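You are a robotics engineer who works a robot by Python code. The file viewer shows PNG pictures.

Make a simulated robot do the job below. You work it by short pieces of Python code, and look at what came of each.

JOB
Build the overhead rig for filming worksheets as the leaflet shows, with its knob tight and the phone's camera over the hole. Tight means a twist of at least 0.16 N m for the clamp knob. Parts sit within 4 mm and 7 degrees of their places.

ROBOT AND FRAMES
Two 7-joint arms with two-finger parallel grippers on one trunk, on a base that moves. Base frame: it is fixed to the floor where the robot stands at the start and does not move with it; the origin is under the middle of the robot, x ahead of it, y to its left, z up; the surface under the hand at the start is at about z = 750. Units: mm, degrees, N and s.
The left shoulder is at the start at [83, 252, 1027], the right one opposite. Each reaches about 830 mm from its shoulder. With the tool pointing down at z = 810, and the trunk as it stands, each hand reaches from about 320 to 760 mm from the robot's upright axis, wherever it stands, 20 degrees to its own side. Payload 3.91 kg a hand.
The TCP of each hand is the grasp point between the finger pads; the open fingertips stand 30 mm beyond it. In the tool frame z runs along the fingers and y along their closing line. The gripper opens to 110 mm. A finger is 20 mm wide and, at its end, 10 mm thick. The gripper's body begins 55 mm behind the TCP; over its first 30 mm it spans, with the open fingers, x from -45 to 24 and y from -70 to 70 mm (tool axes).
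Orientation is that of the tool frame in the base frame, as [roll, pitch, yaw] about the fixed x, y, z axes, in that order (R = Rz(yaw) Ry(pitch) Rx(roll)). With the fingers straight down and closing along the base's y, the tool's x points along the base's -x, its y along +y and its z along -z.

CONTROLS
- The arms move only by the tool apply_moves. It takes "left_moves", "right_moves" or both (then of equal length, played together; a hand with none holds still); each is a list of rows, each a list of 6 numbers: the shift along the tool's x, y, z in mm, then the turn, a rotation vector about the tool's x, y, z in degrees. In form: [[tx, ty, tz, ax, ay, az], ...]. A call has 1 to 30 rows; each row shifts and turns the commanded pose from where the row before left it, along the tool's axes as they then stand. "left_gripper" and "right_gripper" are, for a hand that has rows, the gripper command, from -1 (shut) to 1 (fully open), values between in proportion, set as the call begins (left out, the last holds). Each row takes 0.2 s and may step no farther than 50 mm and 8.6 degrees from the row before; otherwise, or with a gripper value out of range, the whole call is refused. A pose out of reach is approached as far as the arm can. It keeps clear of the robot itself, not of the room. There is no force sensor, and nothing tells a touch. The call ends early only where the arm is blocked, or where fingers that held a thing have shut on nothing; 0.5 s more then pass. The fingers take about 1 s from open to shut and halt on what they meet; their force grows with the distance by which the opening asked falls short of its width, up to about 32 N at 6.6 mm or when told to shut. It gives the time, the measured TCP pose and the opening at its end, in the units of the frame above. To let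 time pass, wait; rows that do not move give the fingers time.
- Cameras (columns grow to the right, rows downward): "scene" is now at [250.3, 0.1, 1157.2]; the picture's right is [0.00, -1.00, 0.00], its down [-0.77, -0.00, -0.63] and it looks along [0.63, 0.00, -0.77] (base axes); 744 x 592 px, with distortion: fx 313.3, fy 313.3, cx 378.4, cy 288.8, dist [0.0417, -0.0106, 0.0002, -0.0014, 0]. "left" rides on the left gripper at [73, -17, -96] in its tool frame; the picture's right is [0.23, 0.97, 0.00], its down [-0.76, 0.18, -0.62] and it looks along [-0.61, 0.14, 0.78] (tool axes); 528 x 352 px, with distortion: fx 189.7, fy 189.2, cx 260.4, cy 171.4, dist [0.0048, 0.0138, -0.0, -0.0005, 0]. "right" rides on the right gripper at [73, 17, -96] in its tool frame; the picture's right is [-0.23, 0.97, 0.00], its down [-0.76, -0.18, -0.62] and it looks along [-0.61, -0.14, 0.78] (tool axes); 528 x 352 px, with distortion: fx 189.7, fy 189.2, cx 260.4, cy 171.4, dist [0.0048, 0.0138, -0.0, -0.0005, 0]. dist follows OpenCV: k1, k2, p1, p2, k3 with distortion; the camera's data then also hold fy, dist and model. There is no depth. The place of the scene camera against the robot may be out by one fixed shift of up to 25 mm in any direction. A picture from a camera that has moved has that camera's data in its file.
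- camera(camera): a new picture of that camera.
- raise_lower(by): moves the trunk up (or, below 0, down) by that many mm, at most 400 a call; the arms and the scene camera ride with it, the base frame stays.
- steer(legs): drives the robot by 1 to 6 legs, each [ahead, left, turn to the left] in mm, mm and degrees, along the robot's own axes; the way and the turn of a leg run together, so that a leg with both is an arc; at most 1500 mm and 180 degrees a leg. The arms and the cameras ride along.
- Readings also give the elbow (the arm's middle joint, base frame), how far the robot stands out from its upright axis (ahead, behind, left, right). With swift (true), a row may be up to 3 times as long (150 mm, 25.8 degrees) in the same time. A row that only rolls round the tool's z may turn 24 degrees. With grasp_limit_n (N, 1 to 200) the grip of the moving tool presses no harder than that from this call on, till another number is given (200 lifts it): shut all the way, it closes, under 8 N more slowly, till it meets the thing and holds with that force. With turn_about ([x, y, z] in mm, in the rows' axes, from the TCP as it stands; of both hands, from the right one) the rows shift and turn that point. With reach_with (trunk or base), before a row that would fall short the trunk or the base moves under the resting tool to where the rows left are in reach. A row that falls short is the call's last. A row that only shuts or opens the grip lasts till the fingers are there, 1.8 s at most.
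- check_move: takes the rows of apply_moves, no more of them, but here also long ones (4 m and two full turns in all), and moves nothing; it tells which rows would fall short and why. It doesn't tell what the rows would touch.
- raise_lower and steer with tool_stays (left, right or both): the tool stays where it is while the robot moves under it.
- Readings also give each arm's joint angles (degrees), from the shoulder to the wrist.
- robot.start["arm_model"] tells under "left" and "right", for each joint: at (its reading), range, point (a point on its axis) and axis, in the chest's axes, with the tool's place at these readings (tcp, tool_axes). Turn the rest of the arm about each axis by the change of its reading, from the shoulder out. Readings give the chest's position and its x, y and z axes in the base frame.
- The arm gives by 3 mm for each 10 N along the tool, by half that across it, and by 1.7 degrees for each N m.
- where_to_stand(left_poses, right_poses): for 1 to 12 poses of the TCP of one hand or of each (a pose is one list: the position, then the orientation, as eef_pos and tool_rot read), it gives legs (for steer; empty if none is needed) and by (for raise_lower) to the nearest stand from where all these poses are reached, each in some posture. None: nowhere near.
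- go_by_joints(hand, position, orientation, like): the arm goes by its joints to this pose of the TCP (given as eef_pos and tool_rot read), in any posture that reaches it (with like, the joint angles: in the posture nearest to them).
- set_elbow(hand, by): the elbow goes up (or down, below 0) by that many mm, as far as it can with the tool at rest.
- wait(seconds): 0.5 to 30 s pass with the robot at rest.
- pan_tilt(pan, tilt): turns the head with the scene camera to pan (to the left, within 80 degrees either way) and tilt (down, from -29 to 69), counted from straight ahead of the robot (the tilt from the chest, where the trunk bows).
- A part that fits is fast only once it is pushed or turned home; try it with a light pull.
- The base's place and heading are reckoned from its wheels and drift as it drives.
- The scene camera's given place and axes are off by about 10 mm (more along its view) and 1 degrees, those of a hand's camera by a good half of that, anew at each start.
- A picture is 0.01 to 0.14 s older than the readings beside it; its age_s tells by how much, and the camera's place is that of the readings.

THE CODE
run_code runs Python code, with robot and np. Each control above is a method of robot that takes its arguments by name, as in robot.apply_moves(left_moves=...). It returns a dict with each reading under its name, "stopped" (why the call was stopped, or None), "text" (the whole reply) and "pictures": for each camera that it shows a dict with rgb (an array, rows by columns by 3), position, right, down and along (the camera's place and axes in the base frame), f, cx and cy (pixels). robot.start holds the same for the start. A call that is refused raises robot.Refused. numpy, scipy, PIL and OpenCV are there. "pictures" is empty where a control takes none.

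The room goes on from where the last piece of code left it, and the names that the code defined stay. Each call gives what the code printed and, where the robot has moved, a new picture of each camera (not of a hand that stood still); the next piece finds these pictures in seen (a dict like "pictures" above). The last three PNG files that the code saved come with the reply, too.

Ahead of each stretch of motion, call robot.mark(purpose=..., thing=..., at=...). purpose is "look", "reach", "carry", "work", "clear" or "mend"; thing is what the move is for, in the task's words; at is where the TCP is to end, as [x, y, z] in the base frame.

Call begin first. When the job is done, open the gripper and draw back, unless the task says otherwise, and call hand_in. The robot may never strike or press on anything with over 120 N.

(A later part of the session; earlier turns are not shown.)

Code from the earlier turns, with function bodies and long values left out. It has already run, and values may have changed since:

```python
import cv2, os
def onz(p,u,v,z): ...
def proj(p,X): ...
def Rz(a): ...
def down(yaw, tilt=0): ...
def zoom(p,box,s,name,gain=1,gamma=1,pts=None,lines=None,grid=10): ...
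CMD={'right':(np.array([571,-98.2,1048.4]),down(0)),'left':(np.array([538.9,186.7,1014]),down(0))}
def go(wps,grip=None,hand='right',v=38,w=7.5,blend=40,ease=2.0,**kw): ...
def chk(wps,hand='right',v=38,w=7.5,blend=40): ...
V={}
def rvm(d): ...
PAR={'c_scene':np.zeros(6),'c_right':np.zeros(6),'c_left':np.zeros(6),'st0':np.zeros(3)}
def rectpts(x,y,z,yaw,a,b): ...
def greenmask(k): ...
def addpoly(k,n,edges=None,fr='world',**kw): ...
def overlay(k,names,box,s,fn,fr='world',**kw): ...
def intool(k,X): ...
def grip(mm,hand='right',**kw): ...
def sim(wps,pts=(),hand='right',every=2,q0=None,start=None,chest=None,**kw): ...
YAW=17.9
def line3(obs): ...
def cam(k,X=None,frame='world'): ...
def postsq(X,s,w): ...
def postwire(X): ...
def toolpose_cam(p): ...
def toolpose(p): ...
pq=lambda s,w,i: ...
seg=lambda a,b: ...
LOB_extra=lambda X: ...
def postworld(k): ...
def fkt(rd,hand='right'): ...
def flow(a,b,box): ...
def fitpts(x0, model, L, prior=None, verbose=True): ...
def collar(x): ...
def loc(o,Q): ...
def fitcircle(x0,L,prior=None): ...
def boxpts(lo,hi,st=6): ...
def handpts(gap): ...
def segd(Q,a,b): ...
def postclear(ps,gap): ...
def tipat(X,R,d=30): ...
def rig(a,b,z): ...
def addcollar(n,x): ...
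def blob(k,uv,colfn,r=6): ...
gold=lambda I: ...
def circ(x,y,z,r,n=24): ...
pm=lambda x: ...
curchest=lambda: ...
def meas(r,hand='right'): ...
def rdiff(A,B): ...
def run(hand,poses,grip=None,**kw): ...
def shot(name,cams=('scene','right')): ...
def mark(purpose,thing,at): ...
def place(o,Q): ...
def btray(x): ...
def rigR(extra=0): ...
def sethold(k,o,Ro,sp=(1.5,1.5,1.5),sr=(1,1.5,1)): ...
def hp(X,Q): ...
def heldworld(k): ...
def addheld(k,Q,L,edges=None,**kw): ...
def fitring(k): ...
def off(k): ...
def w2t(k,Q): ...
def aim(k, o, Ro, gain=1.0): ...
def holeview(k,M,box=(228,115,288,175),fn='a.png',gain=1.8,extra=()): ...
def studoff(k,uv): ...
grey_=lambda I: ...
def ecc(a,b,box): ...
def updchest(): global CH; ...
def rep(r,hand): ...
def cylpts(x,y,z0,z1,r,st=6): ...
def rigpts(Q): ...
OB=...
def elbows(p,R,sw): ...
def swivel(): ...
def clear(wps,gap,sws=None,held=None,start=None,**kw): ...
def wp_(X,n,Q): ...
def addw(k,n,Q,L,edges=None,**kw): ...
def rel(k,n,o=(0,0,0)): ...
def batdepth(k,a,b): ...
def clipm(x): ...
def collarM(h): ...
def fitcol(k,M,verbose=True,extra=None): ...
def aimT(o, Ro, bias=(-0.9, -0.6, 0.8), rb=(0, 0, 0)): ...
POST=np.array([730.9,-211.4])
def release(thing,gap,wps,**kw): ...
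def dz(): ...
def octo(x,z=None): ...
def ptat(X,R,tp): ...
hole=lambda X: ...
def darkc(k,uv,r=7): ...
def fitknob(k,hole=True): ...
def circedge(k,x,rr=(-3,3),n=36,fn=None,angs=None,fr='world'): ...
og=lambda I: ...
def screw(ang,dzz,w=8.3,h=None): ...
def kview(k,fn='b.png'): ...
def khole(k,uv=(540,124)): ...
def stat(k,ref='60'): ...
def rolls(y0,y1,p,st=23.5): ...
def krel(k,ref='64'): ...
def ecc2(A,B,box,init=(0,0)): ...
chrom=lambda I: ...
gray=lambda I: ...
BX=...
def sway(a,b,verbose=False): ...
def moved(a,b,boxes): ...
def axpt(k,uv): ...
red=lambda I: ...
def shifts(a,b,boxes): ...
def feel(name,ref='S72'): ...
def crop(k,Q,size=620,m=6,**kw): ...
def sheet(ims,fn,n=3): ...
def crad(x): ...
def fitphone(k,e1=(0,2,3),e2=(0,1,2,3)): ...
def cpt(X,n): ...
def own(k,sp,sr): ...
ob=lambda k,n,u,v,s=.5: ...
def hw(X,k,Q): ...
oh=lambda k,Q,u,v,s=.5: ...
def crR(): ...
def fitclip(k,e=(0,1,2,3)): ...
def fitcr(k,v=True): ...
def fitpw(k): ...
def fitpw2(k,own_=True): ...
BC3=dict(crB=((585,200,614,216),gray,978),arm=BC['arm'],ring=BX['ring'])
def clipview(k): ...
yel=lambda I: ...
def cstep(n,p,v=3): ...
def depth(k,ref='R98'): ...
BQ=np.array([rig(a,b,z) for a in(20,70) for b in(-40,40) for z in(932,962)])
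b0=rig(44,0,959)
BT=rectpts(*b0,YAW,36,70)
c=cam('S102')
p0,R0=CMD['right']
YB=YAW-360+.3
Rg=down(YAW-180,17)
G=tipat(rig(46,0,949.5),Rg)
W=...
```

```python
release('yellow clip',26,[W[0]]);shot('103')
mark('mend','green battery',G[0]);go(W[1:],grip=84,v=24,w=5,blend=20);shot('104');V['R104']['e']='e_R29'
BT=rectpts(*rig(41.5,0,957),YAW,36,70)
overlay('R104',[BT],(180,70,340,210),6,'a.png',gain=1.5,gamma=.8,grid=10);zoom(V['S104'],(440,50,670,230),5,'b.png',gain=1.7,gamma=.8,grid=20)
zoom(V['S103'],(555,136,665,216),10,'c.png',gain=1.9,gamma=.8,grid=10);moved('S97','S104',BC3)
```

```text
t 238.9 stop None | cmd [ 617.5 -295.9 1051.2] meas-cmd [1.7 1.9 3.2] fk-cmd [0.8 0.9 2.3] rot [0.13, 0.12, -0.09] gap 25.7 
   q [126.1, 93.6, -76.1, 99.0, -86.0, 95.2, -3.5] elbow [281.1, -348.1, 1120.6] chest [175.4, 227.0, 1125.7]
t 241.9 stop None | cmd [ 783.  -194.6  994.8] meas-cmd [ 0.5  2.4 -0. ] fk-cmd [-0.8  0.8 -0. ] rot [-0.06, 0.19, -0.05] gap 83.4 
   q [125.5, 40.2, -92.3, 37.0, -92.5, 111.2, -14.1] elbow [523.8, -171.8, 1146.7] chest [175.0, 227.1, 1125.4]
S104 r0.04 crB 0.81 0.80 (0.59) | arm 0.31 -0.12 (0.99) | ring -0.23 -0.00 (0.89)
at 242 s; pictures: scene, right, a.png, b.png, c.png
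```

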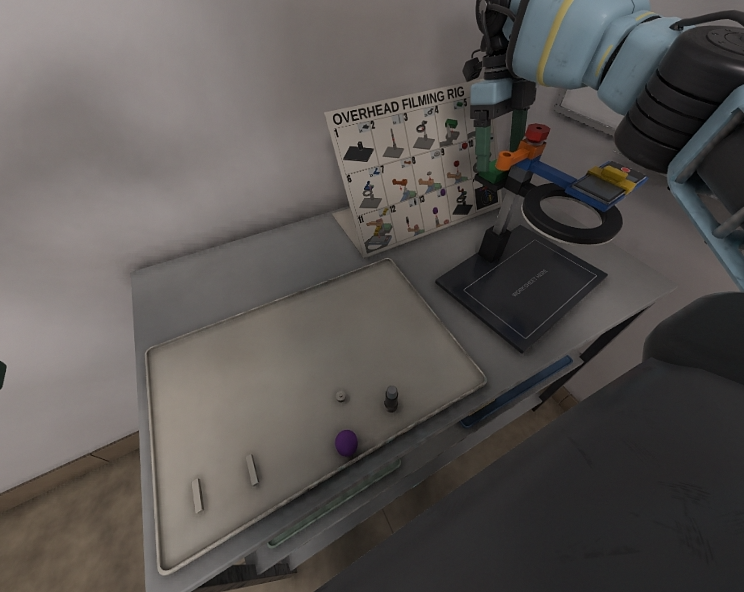

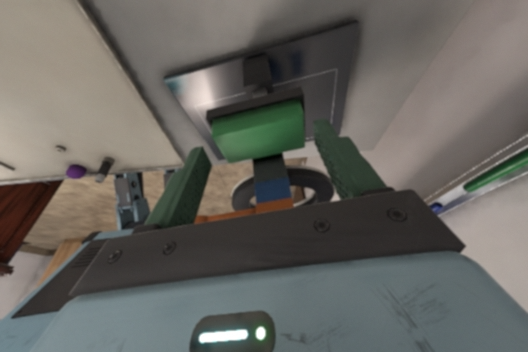

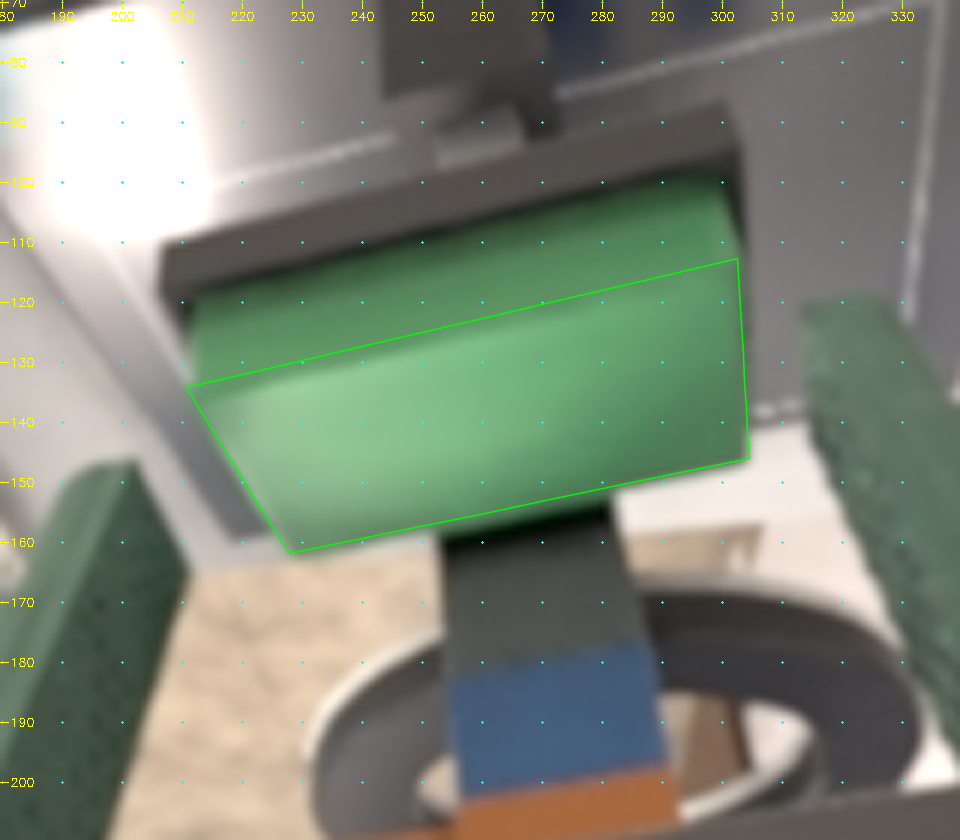

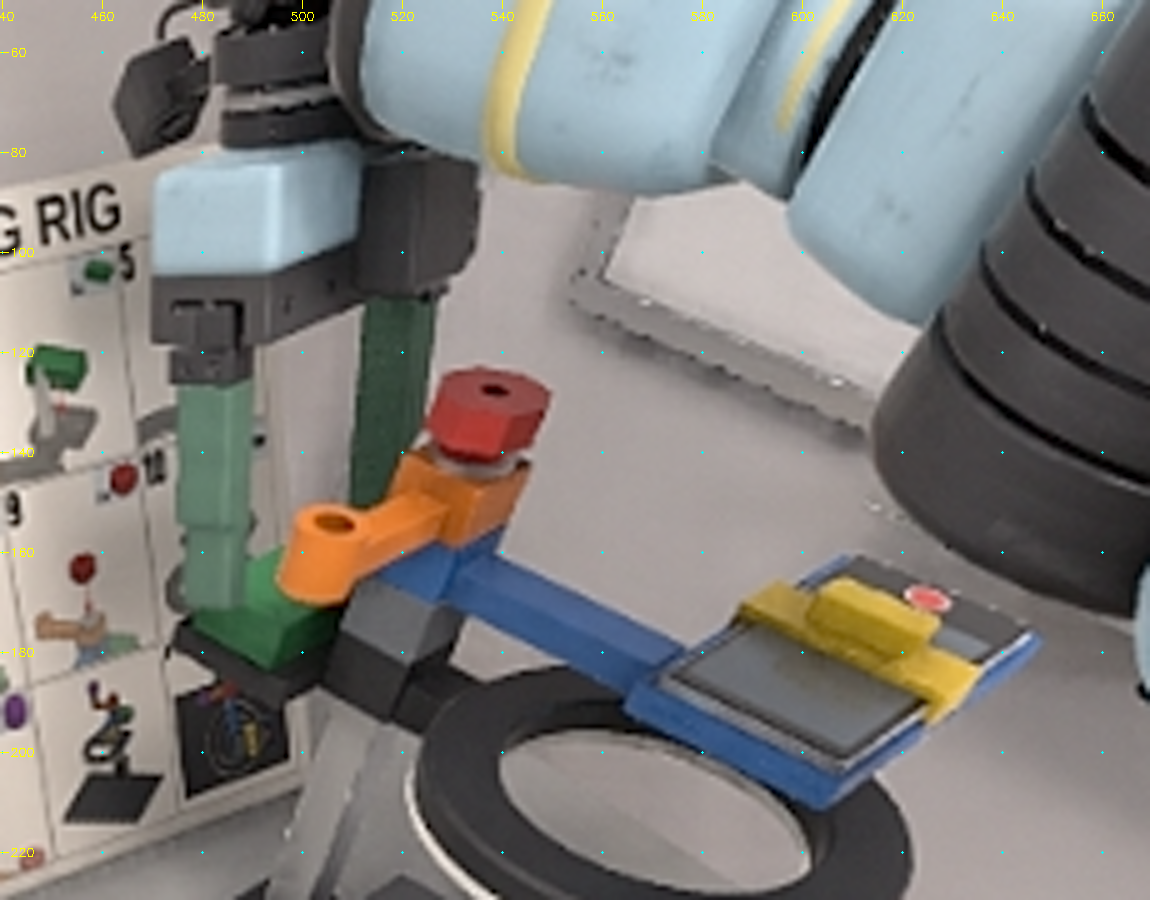

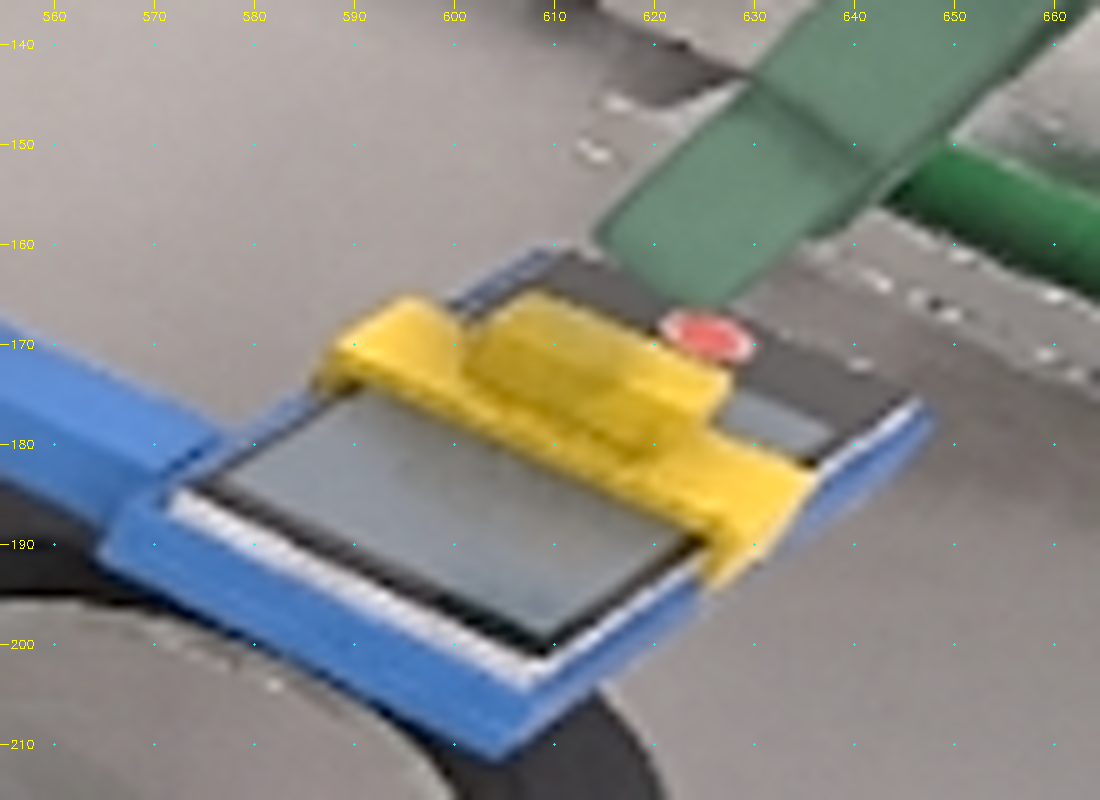

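```python
Rg=down(YAW-180,16);G=tipat(rig(45,-.3,950.2),Rg);pg=G[0]
go([(pg,Rg,7)]);shot('105');grip(0);shot('106')
BB={'batt':((488,168,506,181),lambda I:(I[...,1]-I[...,0])/(I.sum(2)+10)*300,950),'tray':((470,180,500,194),gray,935),'ring':((520,200,560,240),gray,935),'plF':BX['plF'],'sock':BX['sock']}
moved('S105','S106',BB)
mark('work','green battery',pg+[0,0,3]);go([(pg+[0,0,3],Rg,3)]);shot('107');moved('S106','S107',BB)
def trayrel(a,b): print('   tray in hand',a,b,[ecc2(gray(V['R'+a]['f32']),gray(V['R'+b]['f32']),bx)[0].round(2).tolist() for bx in((196,112,232,127),(282,88,312,104))],'batt',ecc2(gray(V['R'+a]['f32']),gray(V['R'+b]['f32']),(216,164,248,180))[0].round(2).tolist())
trayrel('106','107')
sheet([zoom(V['R'+k],(190,80,320,200),5,None,gain=1.6,gamma=.8,grid=20) for k in('105','106','107')],'a.png')
sheet([zoom(V['S'+k],(466,100,556,200),7,None,gain=1.9,gamma=.8,grid=10) for k in('105','106','107')],'b.png')
```

```text
t 243.2 stop None | cmd [ 781.7 -195.3  979. ] meas-cmd [1.1 2.1 1.8] fk-cmd [-0.2  0.6  0.6] rot [-0.09, -0.03, 0.08] gap 83.4 
   q [124.0, 41.2, -92.1, 38.7, -92.3, 109.7, -13.2] elbow [521.3, -177.5, 1139.0] chest [175.2, 227.2, 1125.4]
t 244.2 stop None | cmd [ 781.7 -195.3  979. ] meas-cmd [1.2 2.  1.8] fk-cmd [-0.2  0.2  0.6] rot [-0.18, -0.06, 0.1] gap 69.1 
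   q [124.0, 41.2, -92.1, 38.6, -92.3, 109.7, -13.3] elbow [520.8, -176.1, 1139.6] chest [175.2, 227.2, 1125.4]
S106 r0.07 batt 0.61 0.07 (0.97) | tray -0.08 0.01 (1.00) | ring 0.02 0.06 (1.00) | plF 0.05 0.04 (1.00) | sock -0.01 0.06 (0.99)
t 245.0 stop None | cmd [ 781.7 -195.3  982. ] meas-cmd [0.5 1.3 2.2] fk-cmd [-0.2 -0.   0.7] rot [-0.09, -0.03, 0.08] gap 69.1 
   q [124.3, 41.1, -92.1, 38.4, -92.4, 110.0, -13.4] elbow [522.1, -178.7, 1141.9] chest [175.2, 227.2, 1125.4]
S107 r0.21 batt -0.34 0.15 (0.97) | tray -0.00 0.04 (1.00) | ring -0.03 0.18 (1.00) | plF -0.07 0.02 (1.00) | sock -0.00 0.16 (1.00)
   tray in hand 106 107 [[-0.05000000074505806, -2.180000066757202], [-0.5799999833106995, -1.3600000143051147]] batt [0.18000000715255737, -0.03999999910593033]
at 245 s; pictures: scene, right, a.png, b.png
```

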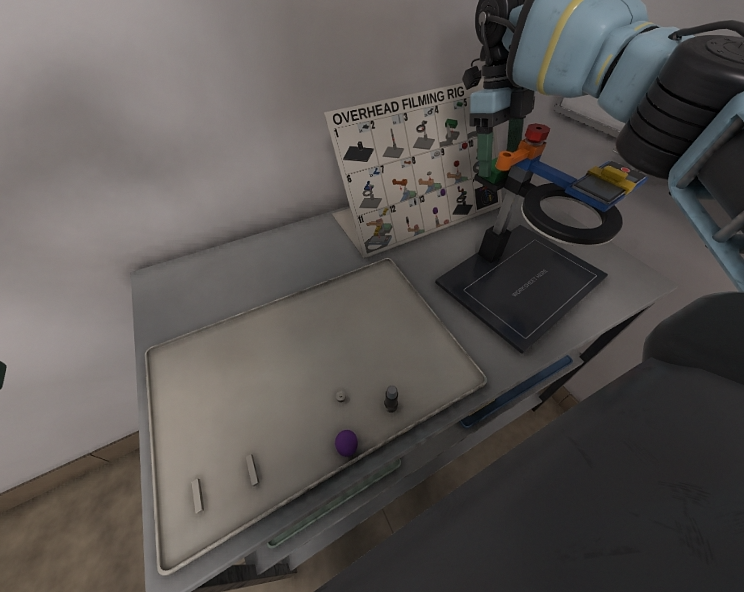

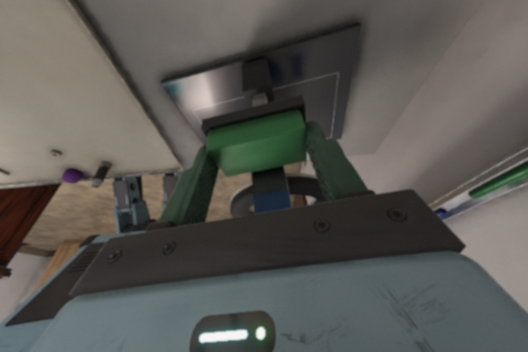

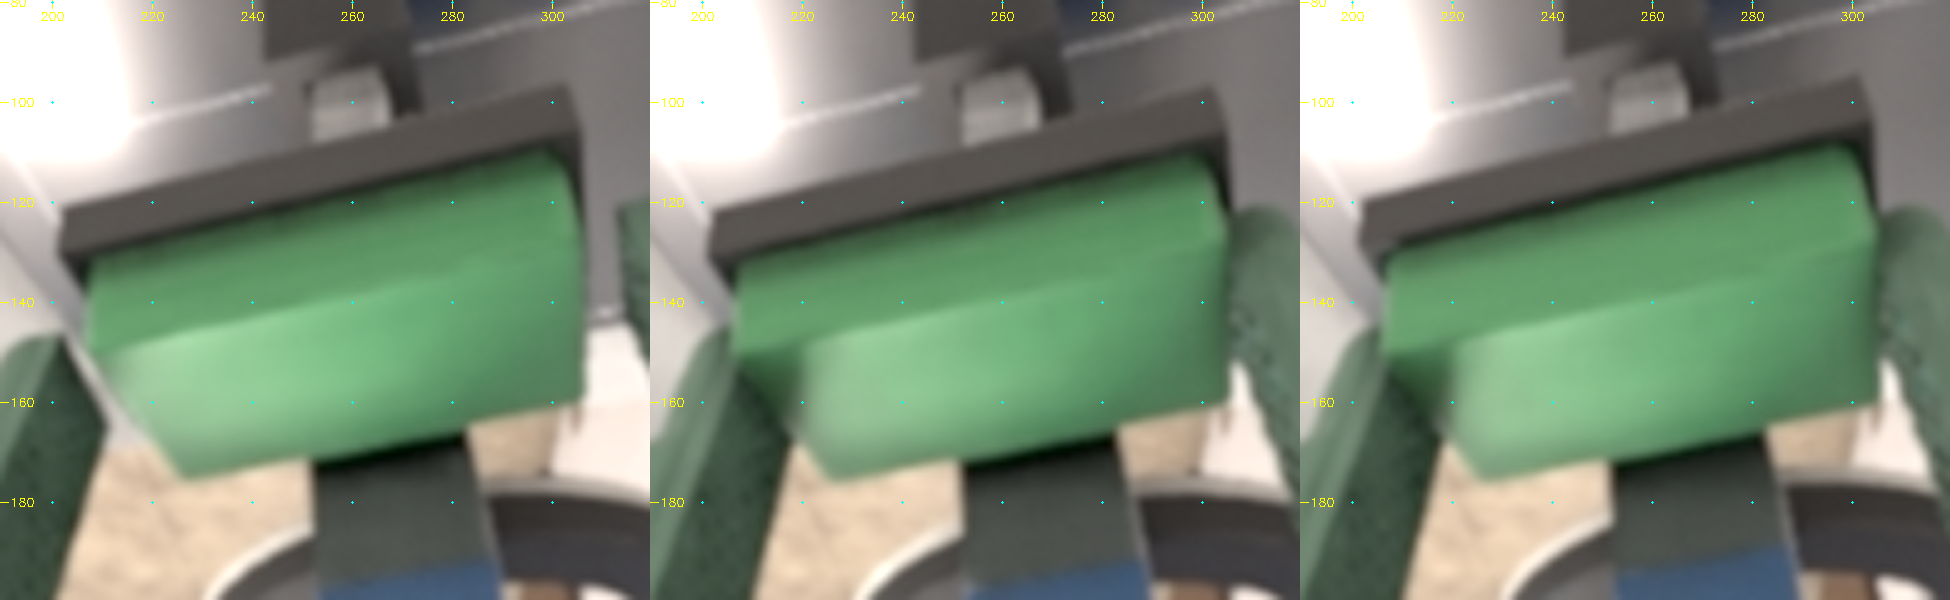

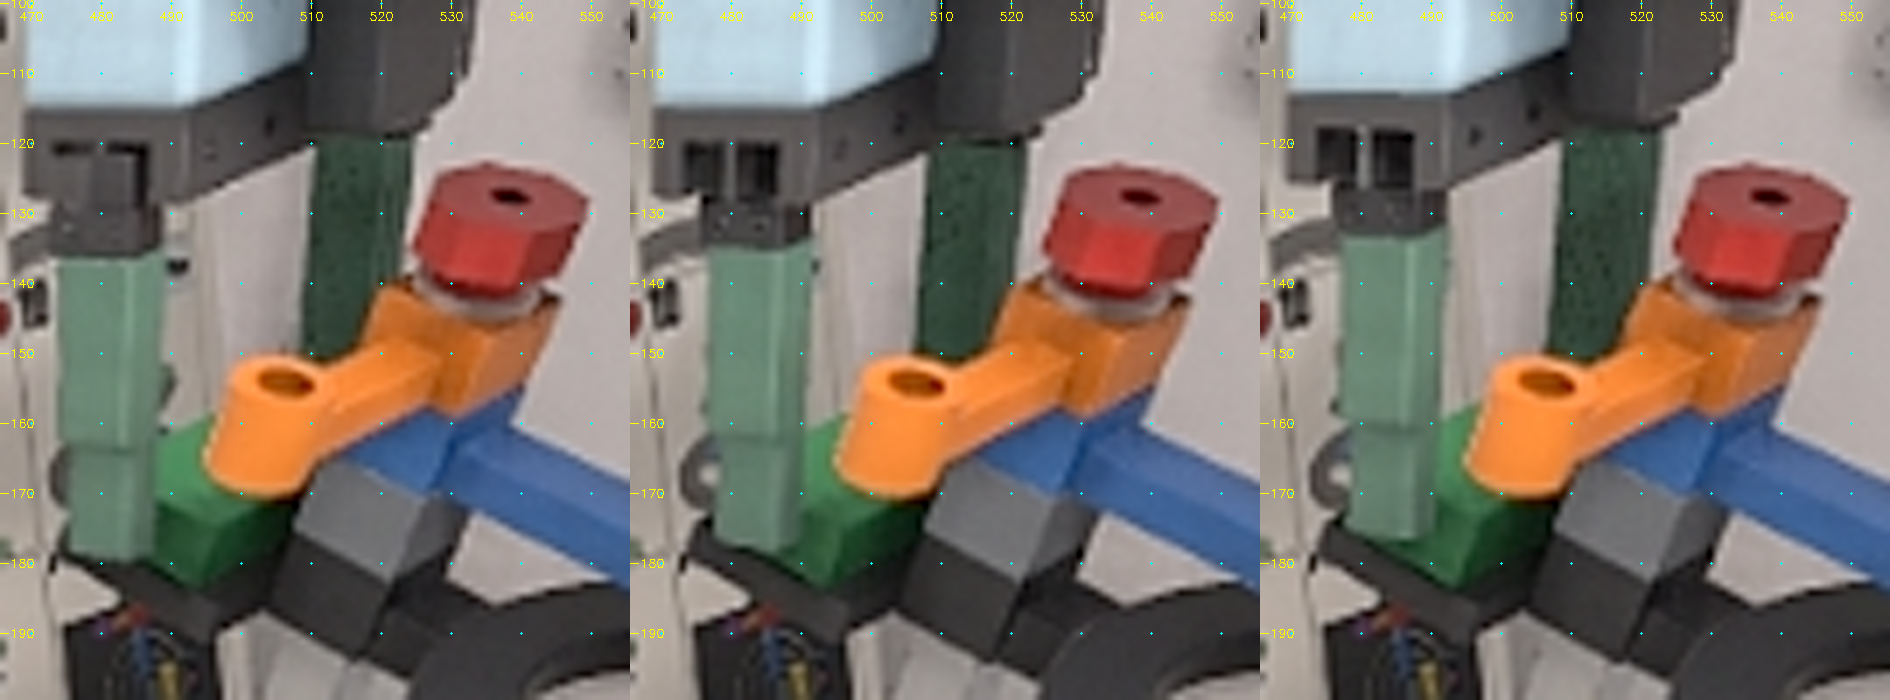

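```python
mark('work','green battery',pg+[0,0,-9])
go([(pg+[0,0,16],Rg,7)]);shot('108')
go([(pg+[0,0,-1],Rg,5)]);shot('109');trayrel('106','109');moved('S106','S109',BB);d=dz();print(d)
if d<3.2:
    go([(pg+[0,0,-5],Rg,2.5)]);shot('110');trayrel('106','110');moved('S106','S110',BB);print(dz())
    s=shifts('S106','S110',{'plF':BX['plF']})
    if abs(s['plF'][1])<.3:
        go([(pg+[0,0,-9.5],Rg,2.5)]);shot('111');trayrel('106','111');moved('S106','S111',BB);print(dz())
ks=[k for k in('108','109','110','111') if 'R'+k in V]
sheet([zoom(V['R'+k],(190,80,320,200),4,None,gain=1.6,gamma=.8,grid=20) for k in ks],'a.png',4)
sheet([zoom(V['S'+k],(466,100,556,200),5,None,gain=1.9,gamma=.8,grid=10) for k in ks],'b.png',4)
```

```text
t 246.1 stop None | cmd [ 781.7 -195.3  995. ] meas-cmd [ 0.9  1.2 -0. ] fk-cmd [-0.4  1.6  1. ] rot [-0.18, -0.06, 0.1] gap 69.1 
   q [125.6, 40.8, -92.0, 38.1, -92.5, 111.3, -13.6] elbow [523.7, -176.4, 1147.0] chest [175.2, 227.2, 1125.4]
t 247.7 stop None | cmd [ 781.7 -195.3  978. ] meas-cmd [1.  0.9 2.4] fk-cmd [-0.4  0.7  1.4] rot [-0.15, -0.15, 0.1] gap 69.1 
   q [123.9, 41.3, -91.9, 38.9, -92.4, 109.7, -13.1] elbow [520.7, -177.3, 1141.0] chest [175.1, 227.3, 1125.4]
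   tray in hand 106 109 [[-0.019999999552965164, -0.09000000357627869], [0.10000000149011612, -0.10000000149011612]] batt [0.009999999776482582, 0.019999999552965164]
S109 r0.10 batt -0.18 0.14 (0.99) | tray -0.09 0.03 (1.00) | ring -0.09 0.09 (0.99) | plF -0.00 -0.05 (1.00) | sock -0.08 0.02 (1.00)
1.3516206595821814
t 248.6 stop None | cmd [ 781.7 -195.3  974. ] meas-cmd [1.1 1.1 5.4] fk-cmd [0.1 0.7 4.5] rot [-0.21, 0.04, 0.21] gap 69.1 
   q [123.8, 40.9, -92.0, 38.2, -92.6, 109.7, -13.5] elbow [524.3, -173.8, 1137.2] chest [174.9, 227.4, 1125.4]
   tray in hand 106 110 [[-0.23999999463558197, 1.4500000476837158], [-0.23000000417232513, 1.2100000381469727]] batt [-0.009999999776482582, -0.029999999329447746]
S110 r0.34 batt -0.53 0.13 (0.98) | tray -0.13 0.12 (0.99) | ring 0.01 -0.15 (1.00) | plF 0.08 -0.01 (1.00) | sock -0.09 0.06 (1.00)
4.508649448086317
t 249.5 stop None | cmd [ 781.7 -195.3  969.5] meas-cmd [1.8 2.1 7.2] fk-cmd [0.6 2.2 7.4] rot [-0.4, 0.29, 0.33] gap 69.1 
   q [123.6, 40.5, -92.1, 37.8, -92.7, 109.6, -13.7] elbow [523.1, -175.4, 1137.5] chest [174.6, 227.6, 1125.5]
   tray in hand 106 111 [[-0.07000000029802322, 1.5299999713897705], [-0.23999999463558197, 1.2300000190734863]] batt [-0.05999999865889549, 0.27000001072883606]
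S111 r0.84 batt -0.56 0.29 (0.98) | tray -0.37 0.39 (0.97) | ring -0.06 -1.03 (0.98) | plF 0.06 -0.08 (1.00) | sock -0.28 0.13 (0.99)
7.366456194752004
at 250 s; pictures: scene, right, b.png
```

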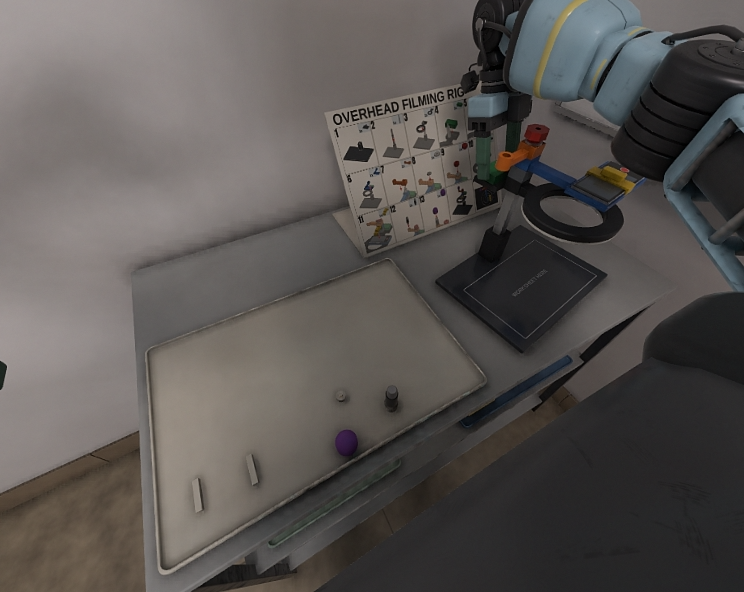

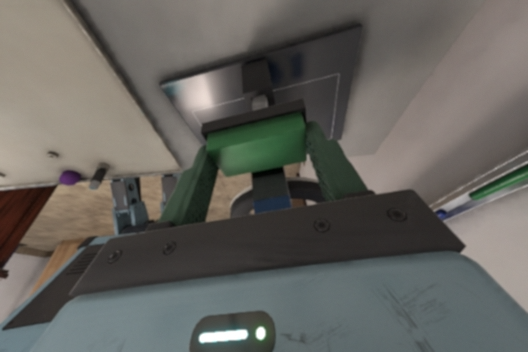

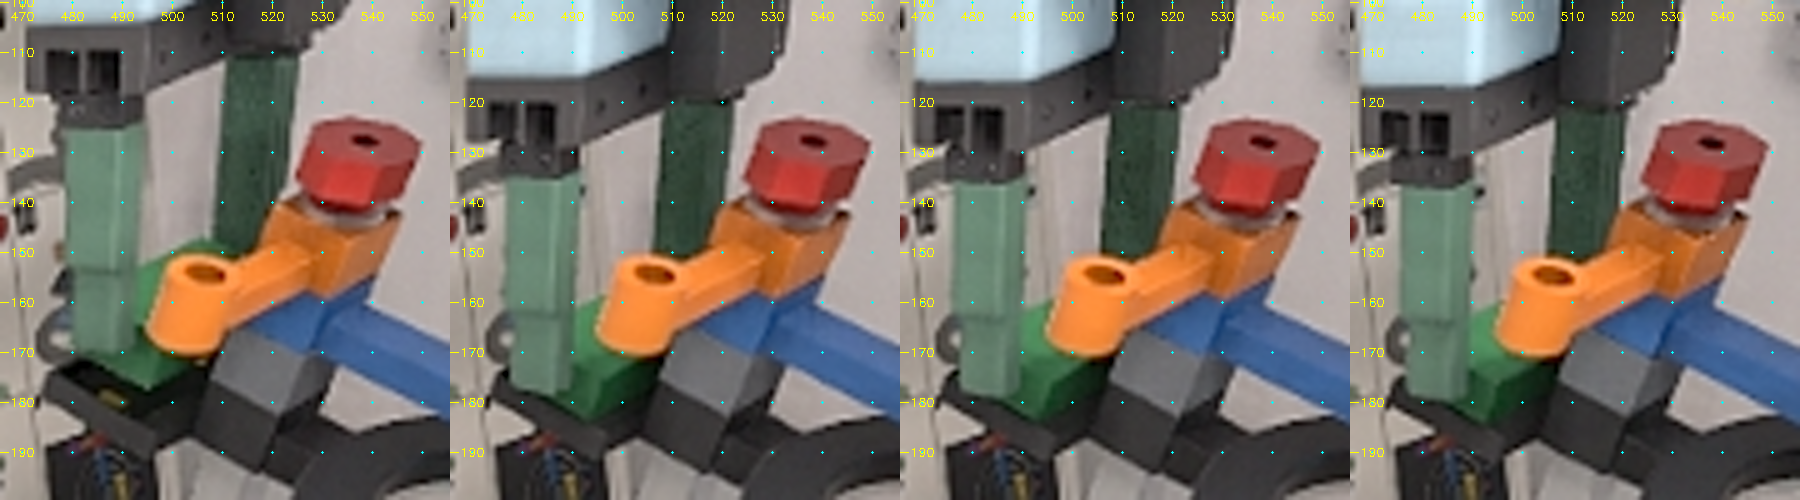

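```python
mark('work','green battery',pg+[0,0,2.2]);go([(pg+[0,0,2.2],Rg,4)]);shot('112');trayrel('106','112');moved('S106','S112',BB);print(dz())
ks=('106','107','110','112')
sheet([zoom(V['R'+k],(190,80,320,200),3.6,None,gain=1.6,gamma=.8,grid=20) for k in ks],'a.png',4)
sheet([zoom(V['S'+k],(466,140,526,200),7.6,None,gain=1.9,gamma=.8,grid=10) for k in ks],'b.png',4)
```

```text
t 250.7 stop None | cmd [ 781.7 -195.3  981.2] meas-cmd [ 2.3 -0.1 -1.6] fk-cmd [ 0.3  0.2 -2.5] rot [0.18, -0.57, 0.05] gap 69.1 
   q [123.9, 41.9, -91.6, 39.9, -92.3, 109.3, -12.6] elbow [519.7, -179.8, 1138.4] chest [175.4, 226.8, 1124.5]
   tray in hand 106 112 [[-0.03999999910593033, 1.6200000047683716], [0.05000000074505806, 1.8600000143051147]] batt [-0.14000000059604645, 0.3499999940395355]
S112 r0.64 batt -0.10 -0.19 (0.99) | tray -0.07 -0.14 (0.99) | ring 0.01 -0.34 (0.99) | plF 0.04 -0.02 (1.00) | sock 0.06 -0.22 (0.99)
-2.5325371298708887
at 251 s; pictures: scene, a.png, b.png
```

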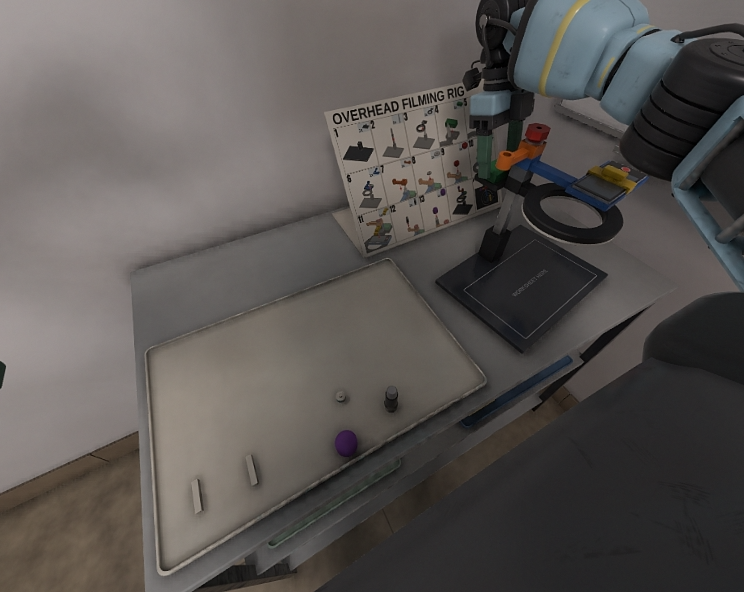

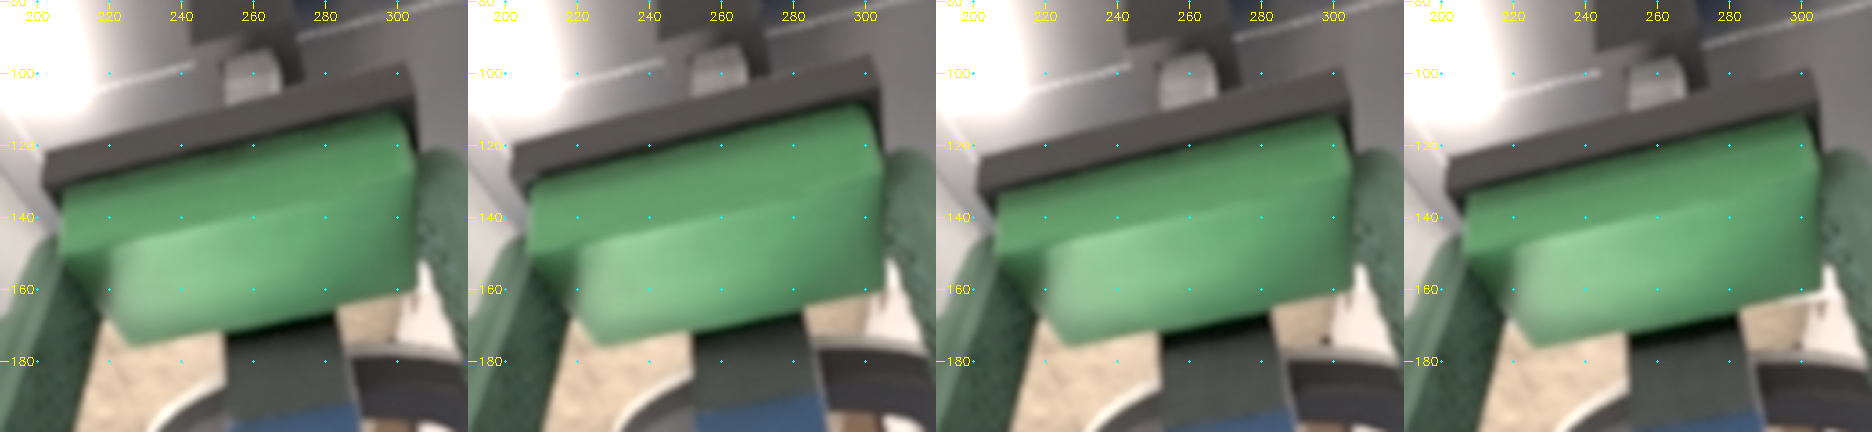

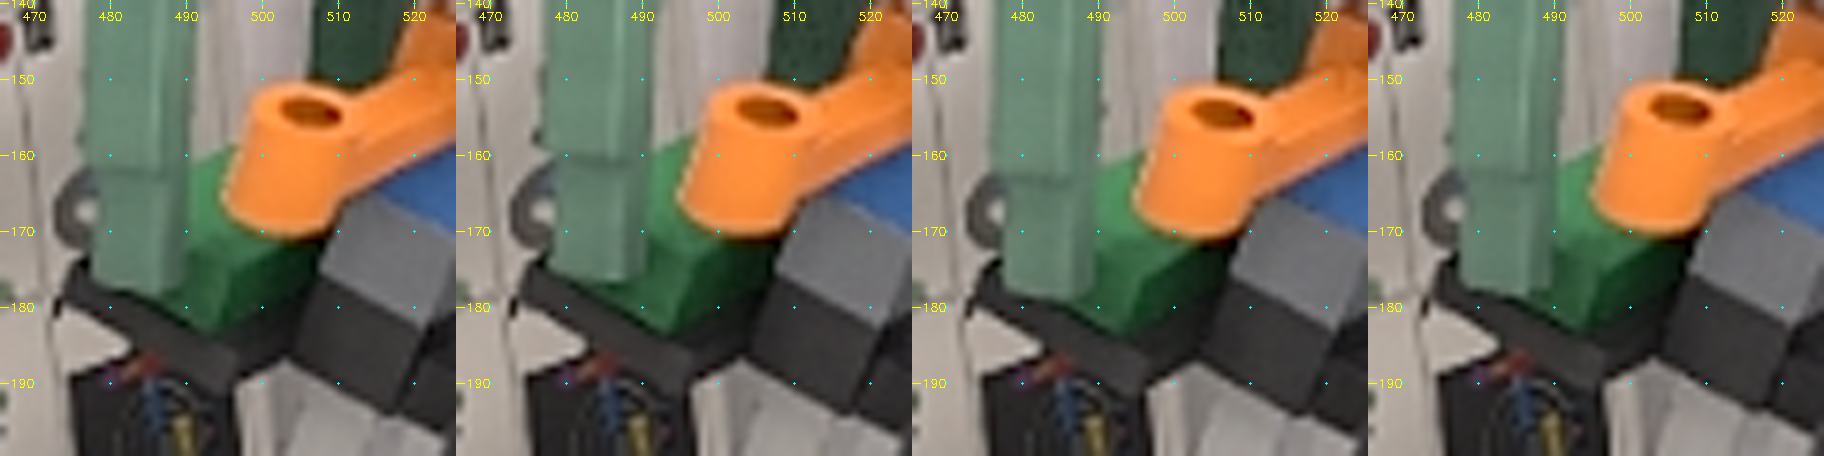

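```python
MQ=np.vstack([circ(498.6,127.7,z,16,8) for z in(750,816)]);FQ=np.vstack([circ(467.1,209.6,z,20,8) for z in(748,798)])
def goodviews(Q,vmax=205):
    g=[]
    for k in V:
        if k[0] not in 'RL': continue
        c=cam(k)
        if ((Q-c['position'])@c['along']).min()<10: continue
        u=proj(c,Q)
        if (u>0).all() and (u[:,0]<528).all() and (u[:,1]<250-.15*u[:,0]).all(): g.append((round(cv2.contourArea(cv2.convexHull(u.astype(np.float32)))),k))
    return sorted(g,reverse=True)
g=goodviews(MQ);print(g[:20]);g2=goodviews(FQ);print(g2[:20])
sheet([crop(k,MQ,size=470,gain=1.6,gamma=.7) for k in [x[1] for x in g[:8]]+['S1','S5','S12','S103']],'a.png',4)
sheet([crop(k,FQ,size=470,gain=1.6,gamma=.7) for k in [x[1] for x in g2[:8]]+['S1','S5','S12','S103']],'b.png',4)
```

```text
[(1120, 'R26'), (750, 'R0'), (741, 'R101'), (734, 'R92'), (731, 'R98'), (729, 'R94'), (728, 'R99'), (728, 'R95'), (727, 'R93'), (725, 'R100'), (721, 'R102'), (716, 'R91'), (712, 'R96'), (695, 'L1'), (692, 'L5'), (691, 'L2'), (682, 'R97'), (678, 'R90'), (658, 'R75_150'), (635, 'R40')]
[(5518, 'R53'), (5515, 'R54'), (1452, 'R13'), (1452, 'R12'), (1316, 'R0'), (954, 'L1'), (951, 'L5'), (950, 'L2'), (816, 'R101'), (808, 'R92'), (806, 'R98'), (802, 'R99'), (801, 'R95'), (801, 'R94'), (798, 'R93'), (797, 'R100'), (796, 'R102'), (792, 'R75_150'), (788, 'R91'), (784, 'R96')]
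at 251 s; pictures: a.png, b.png
```

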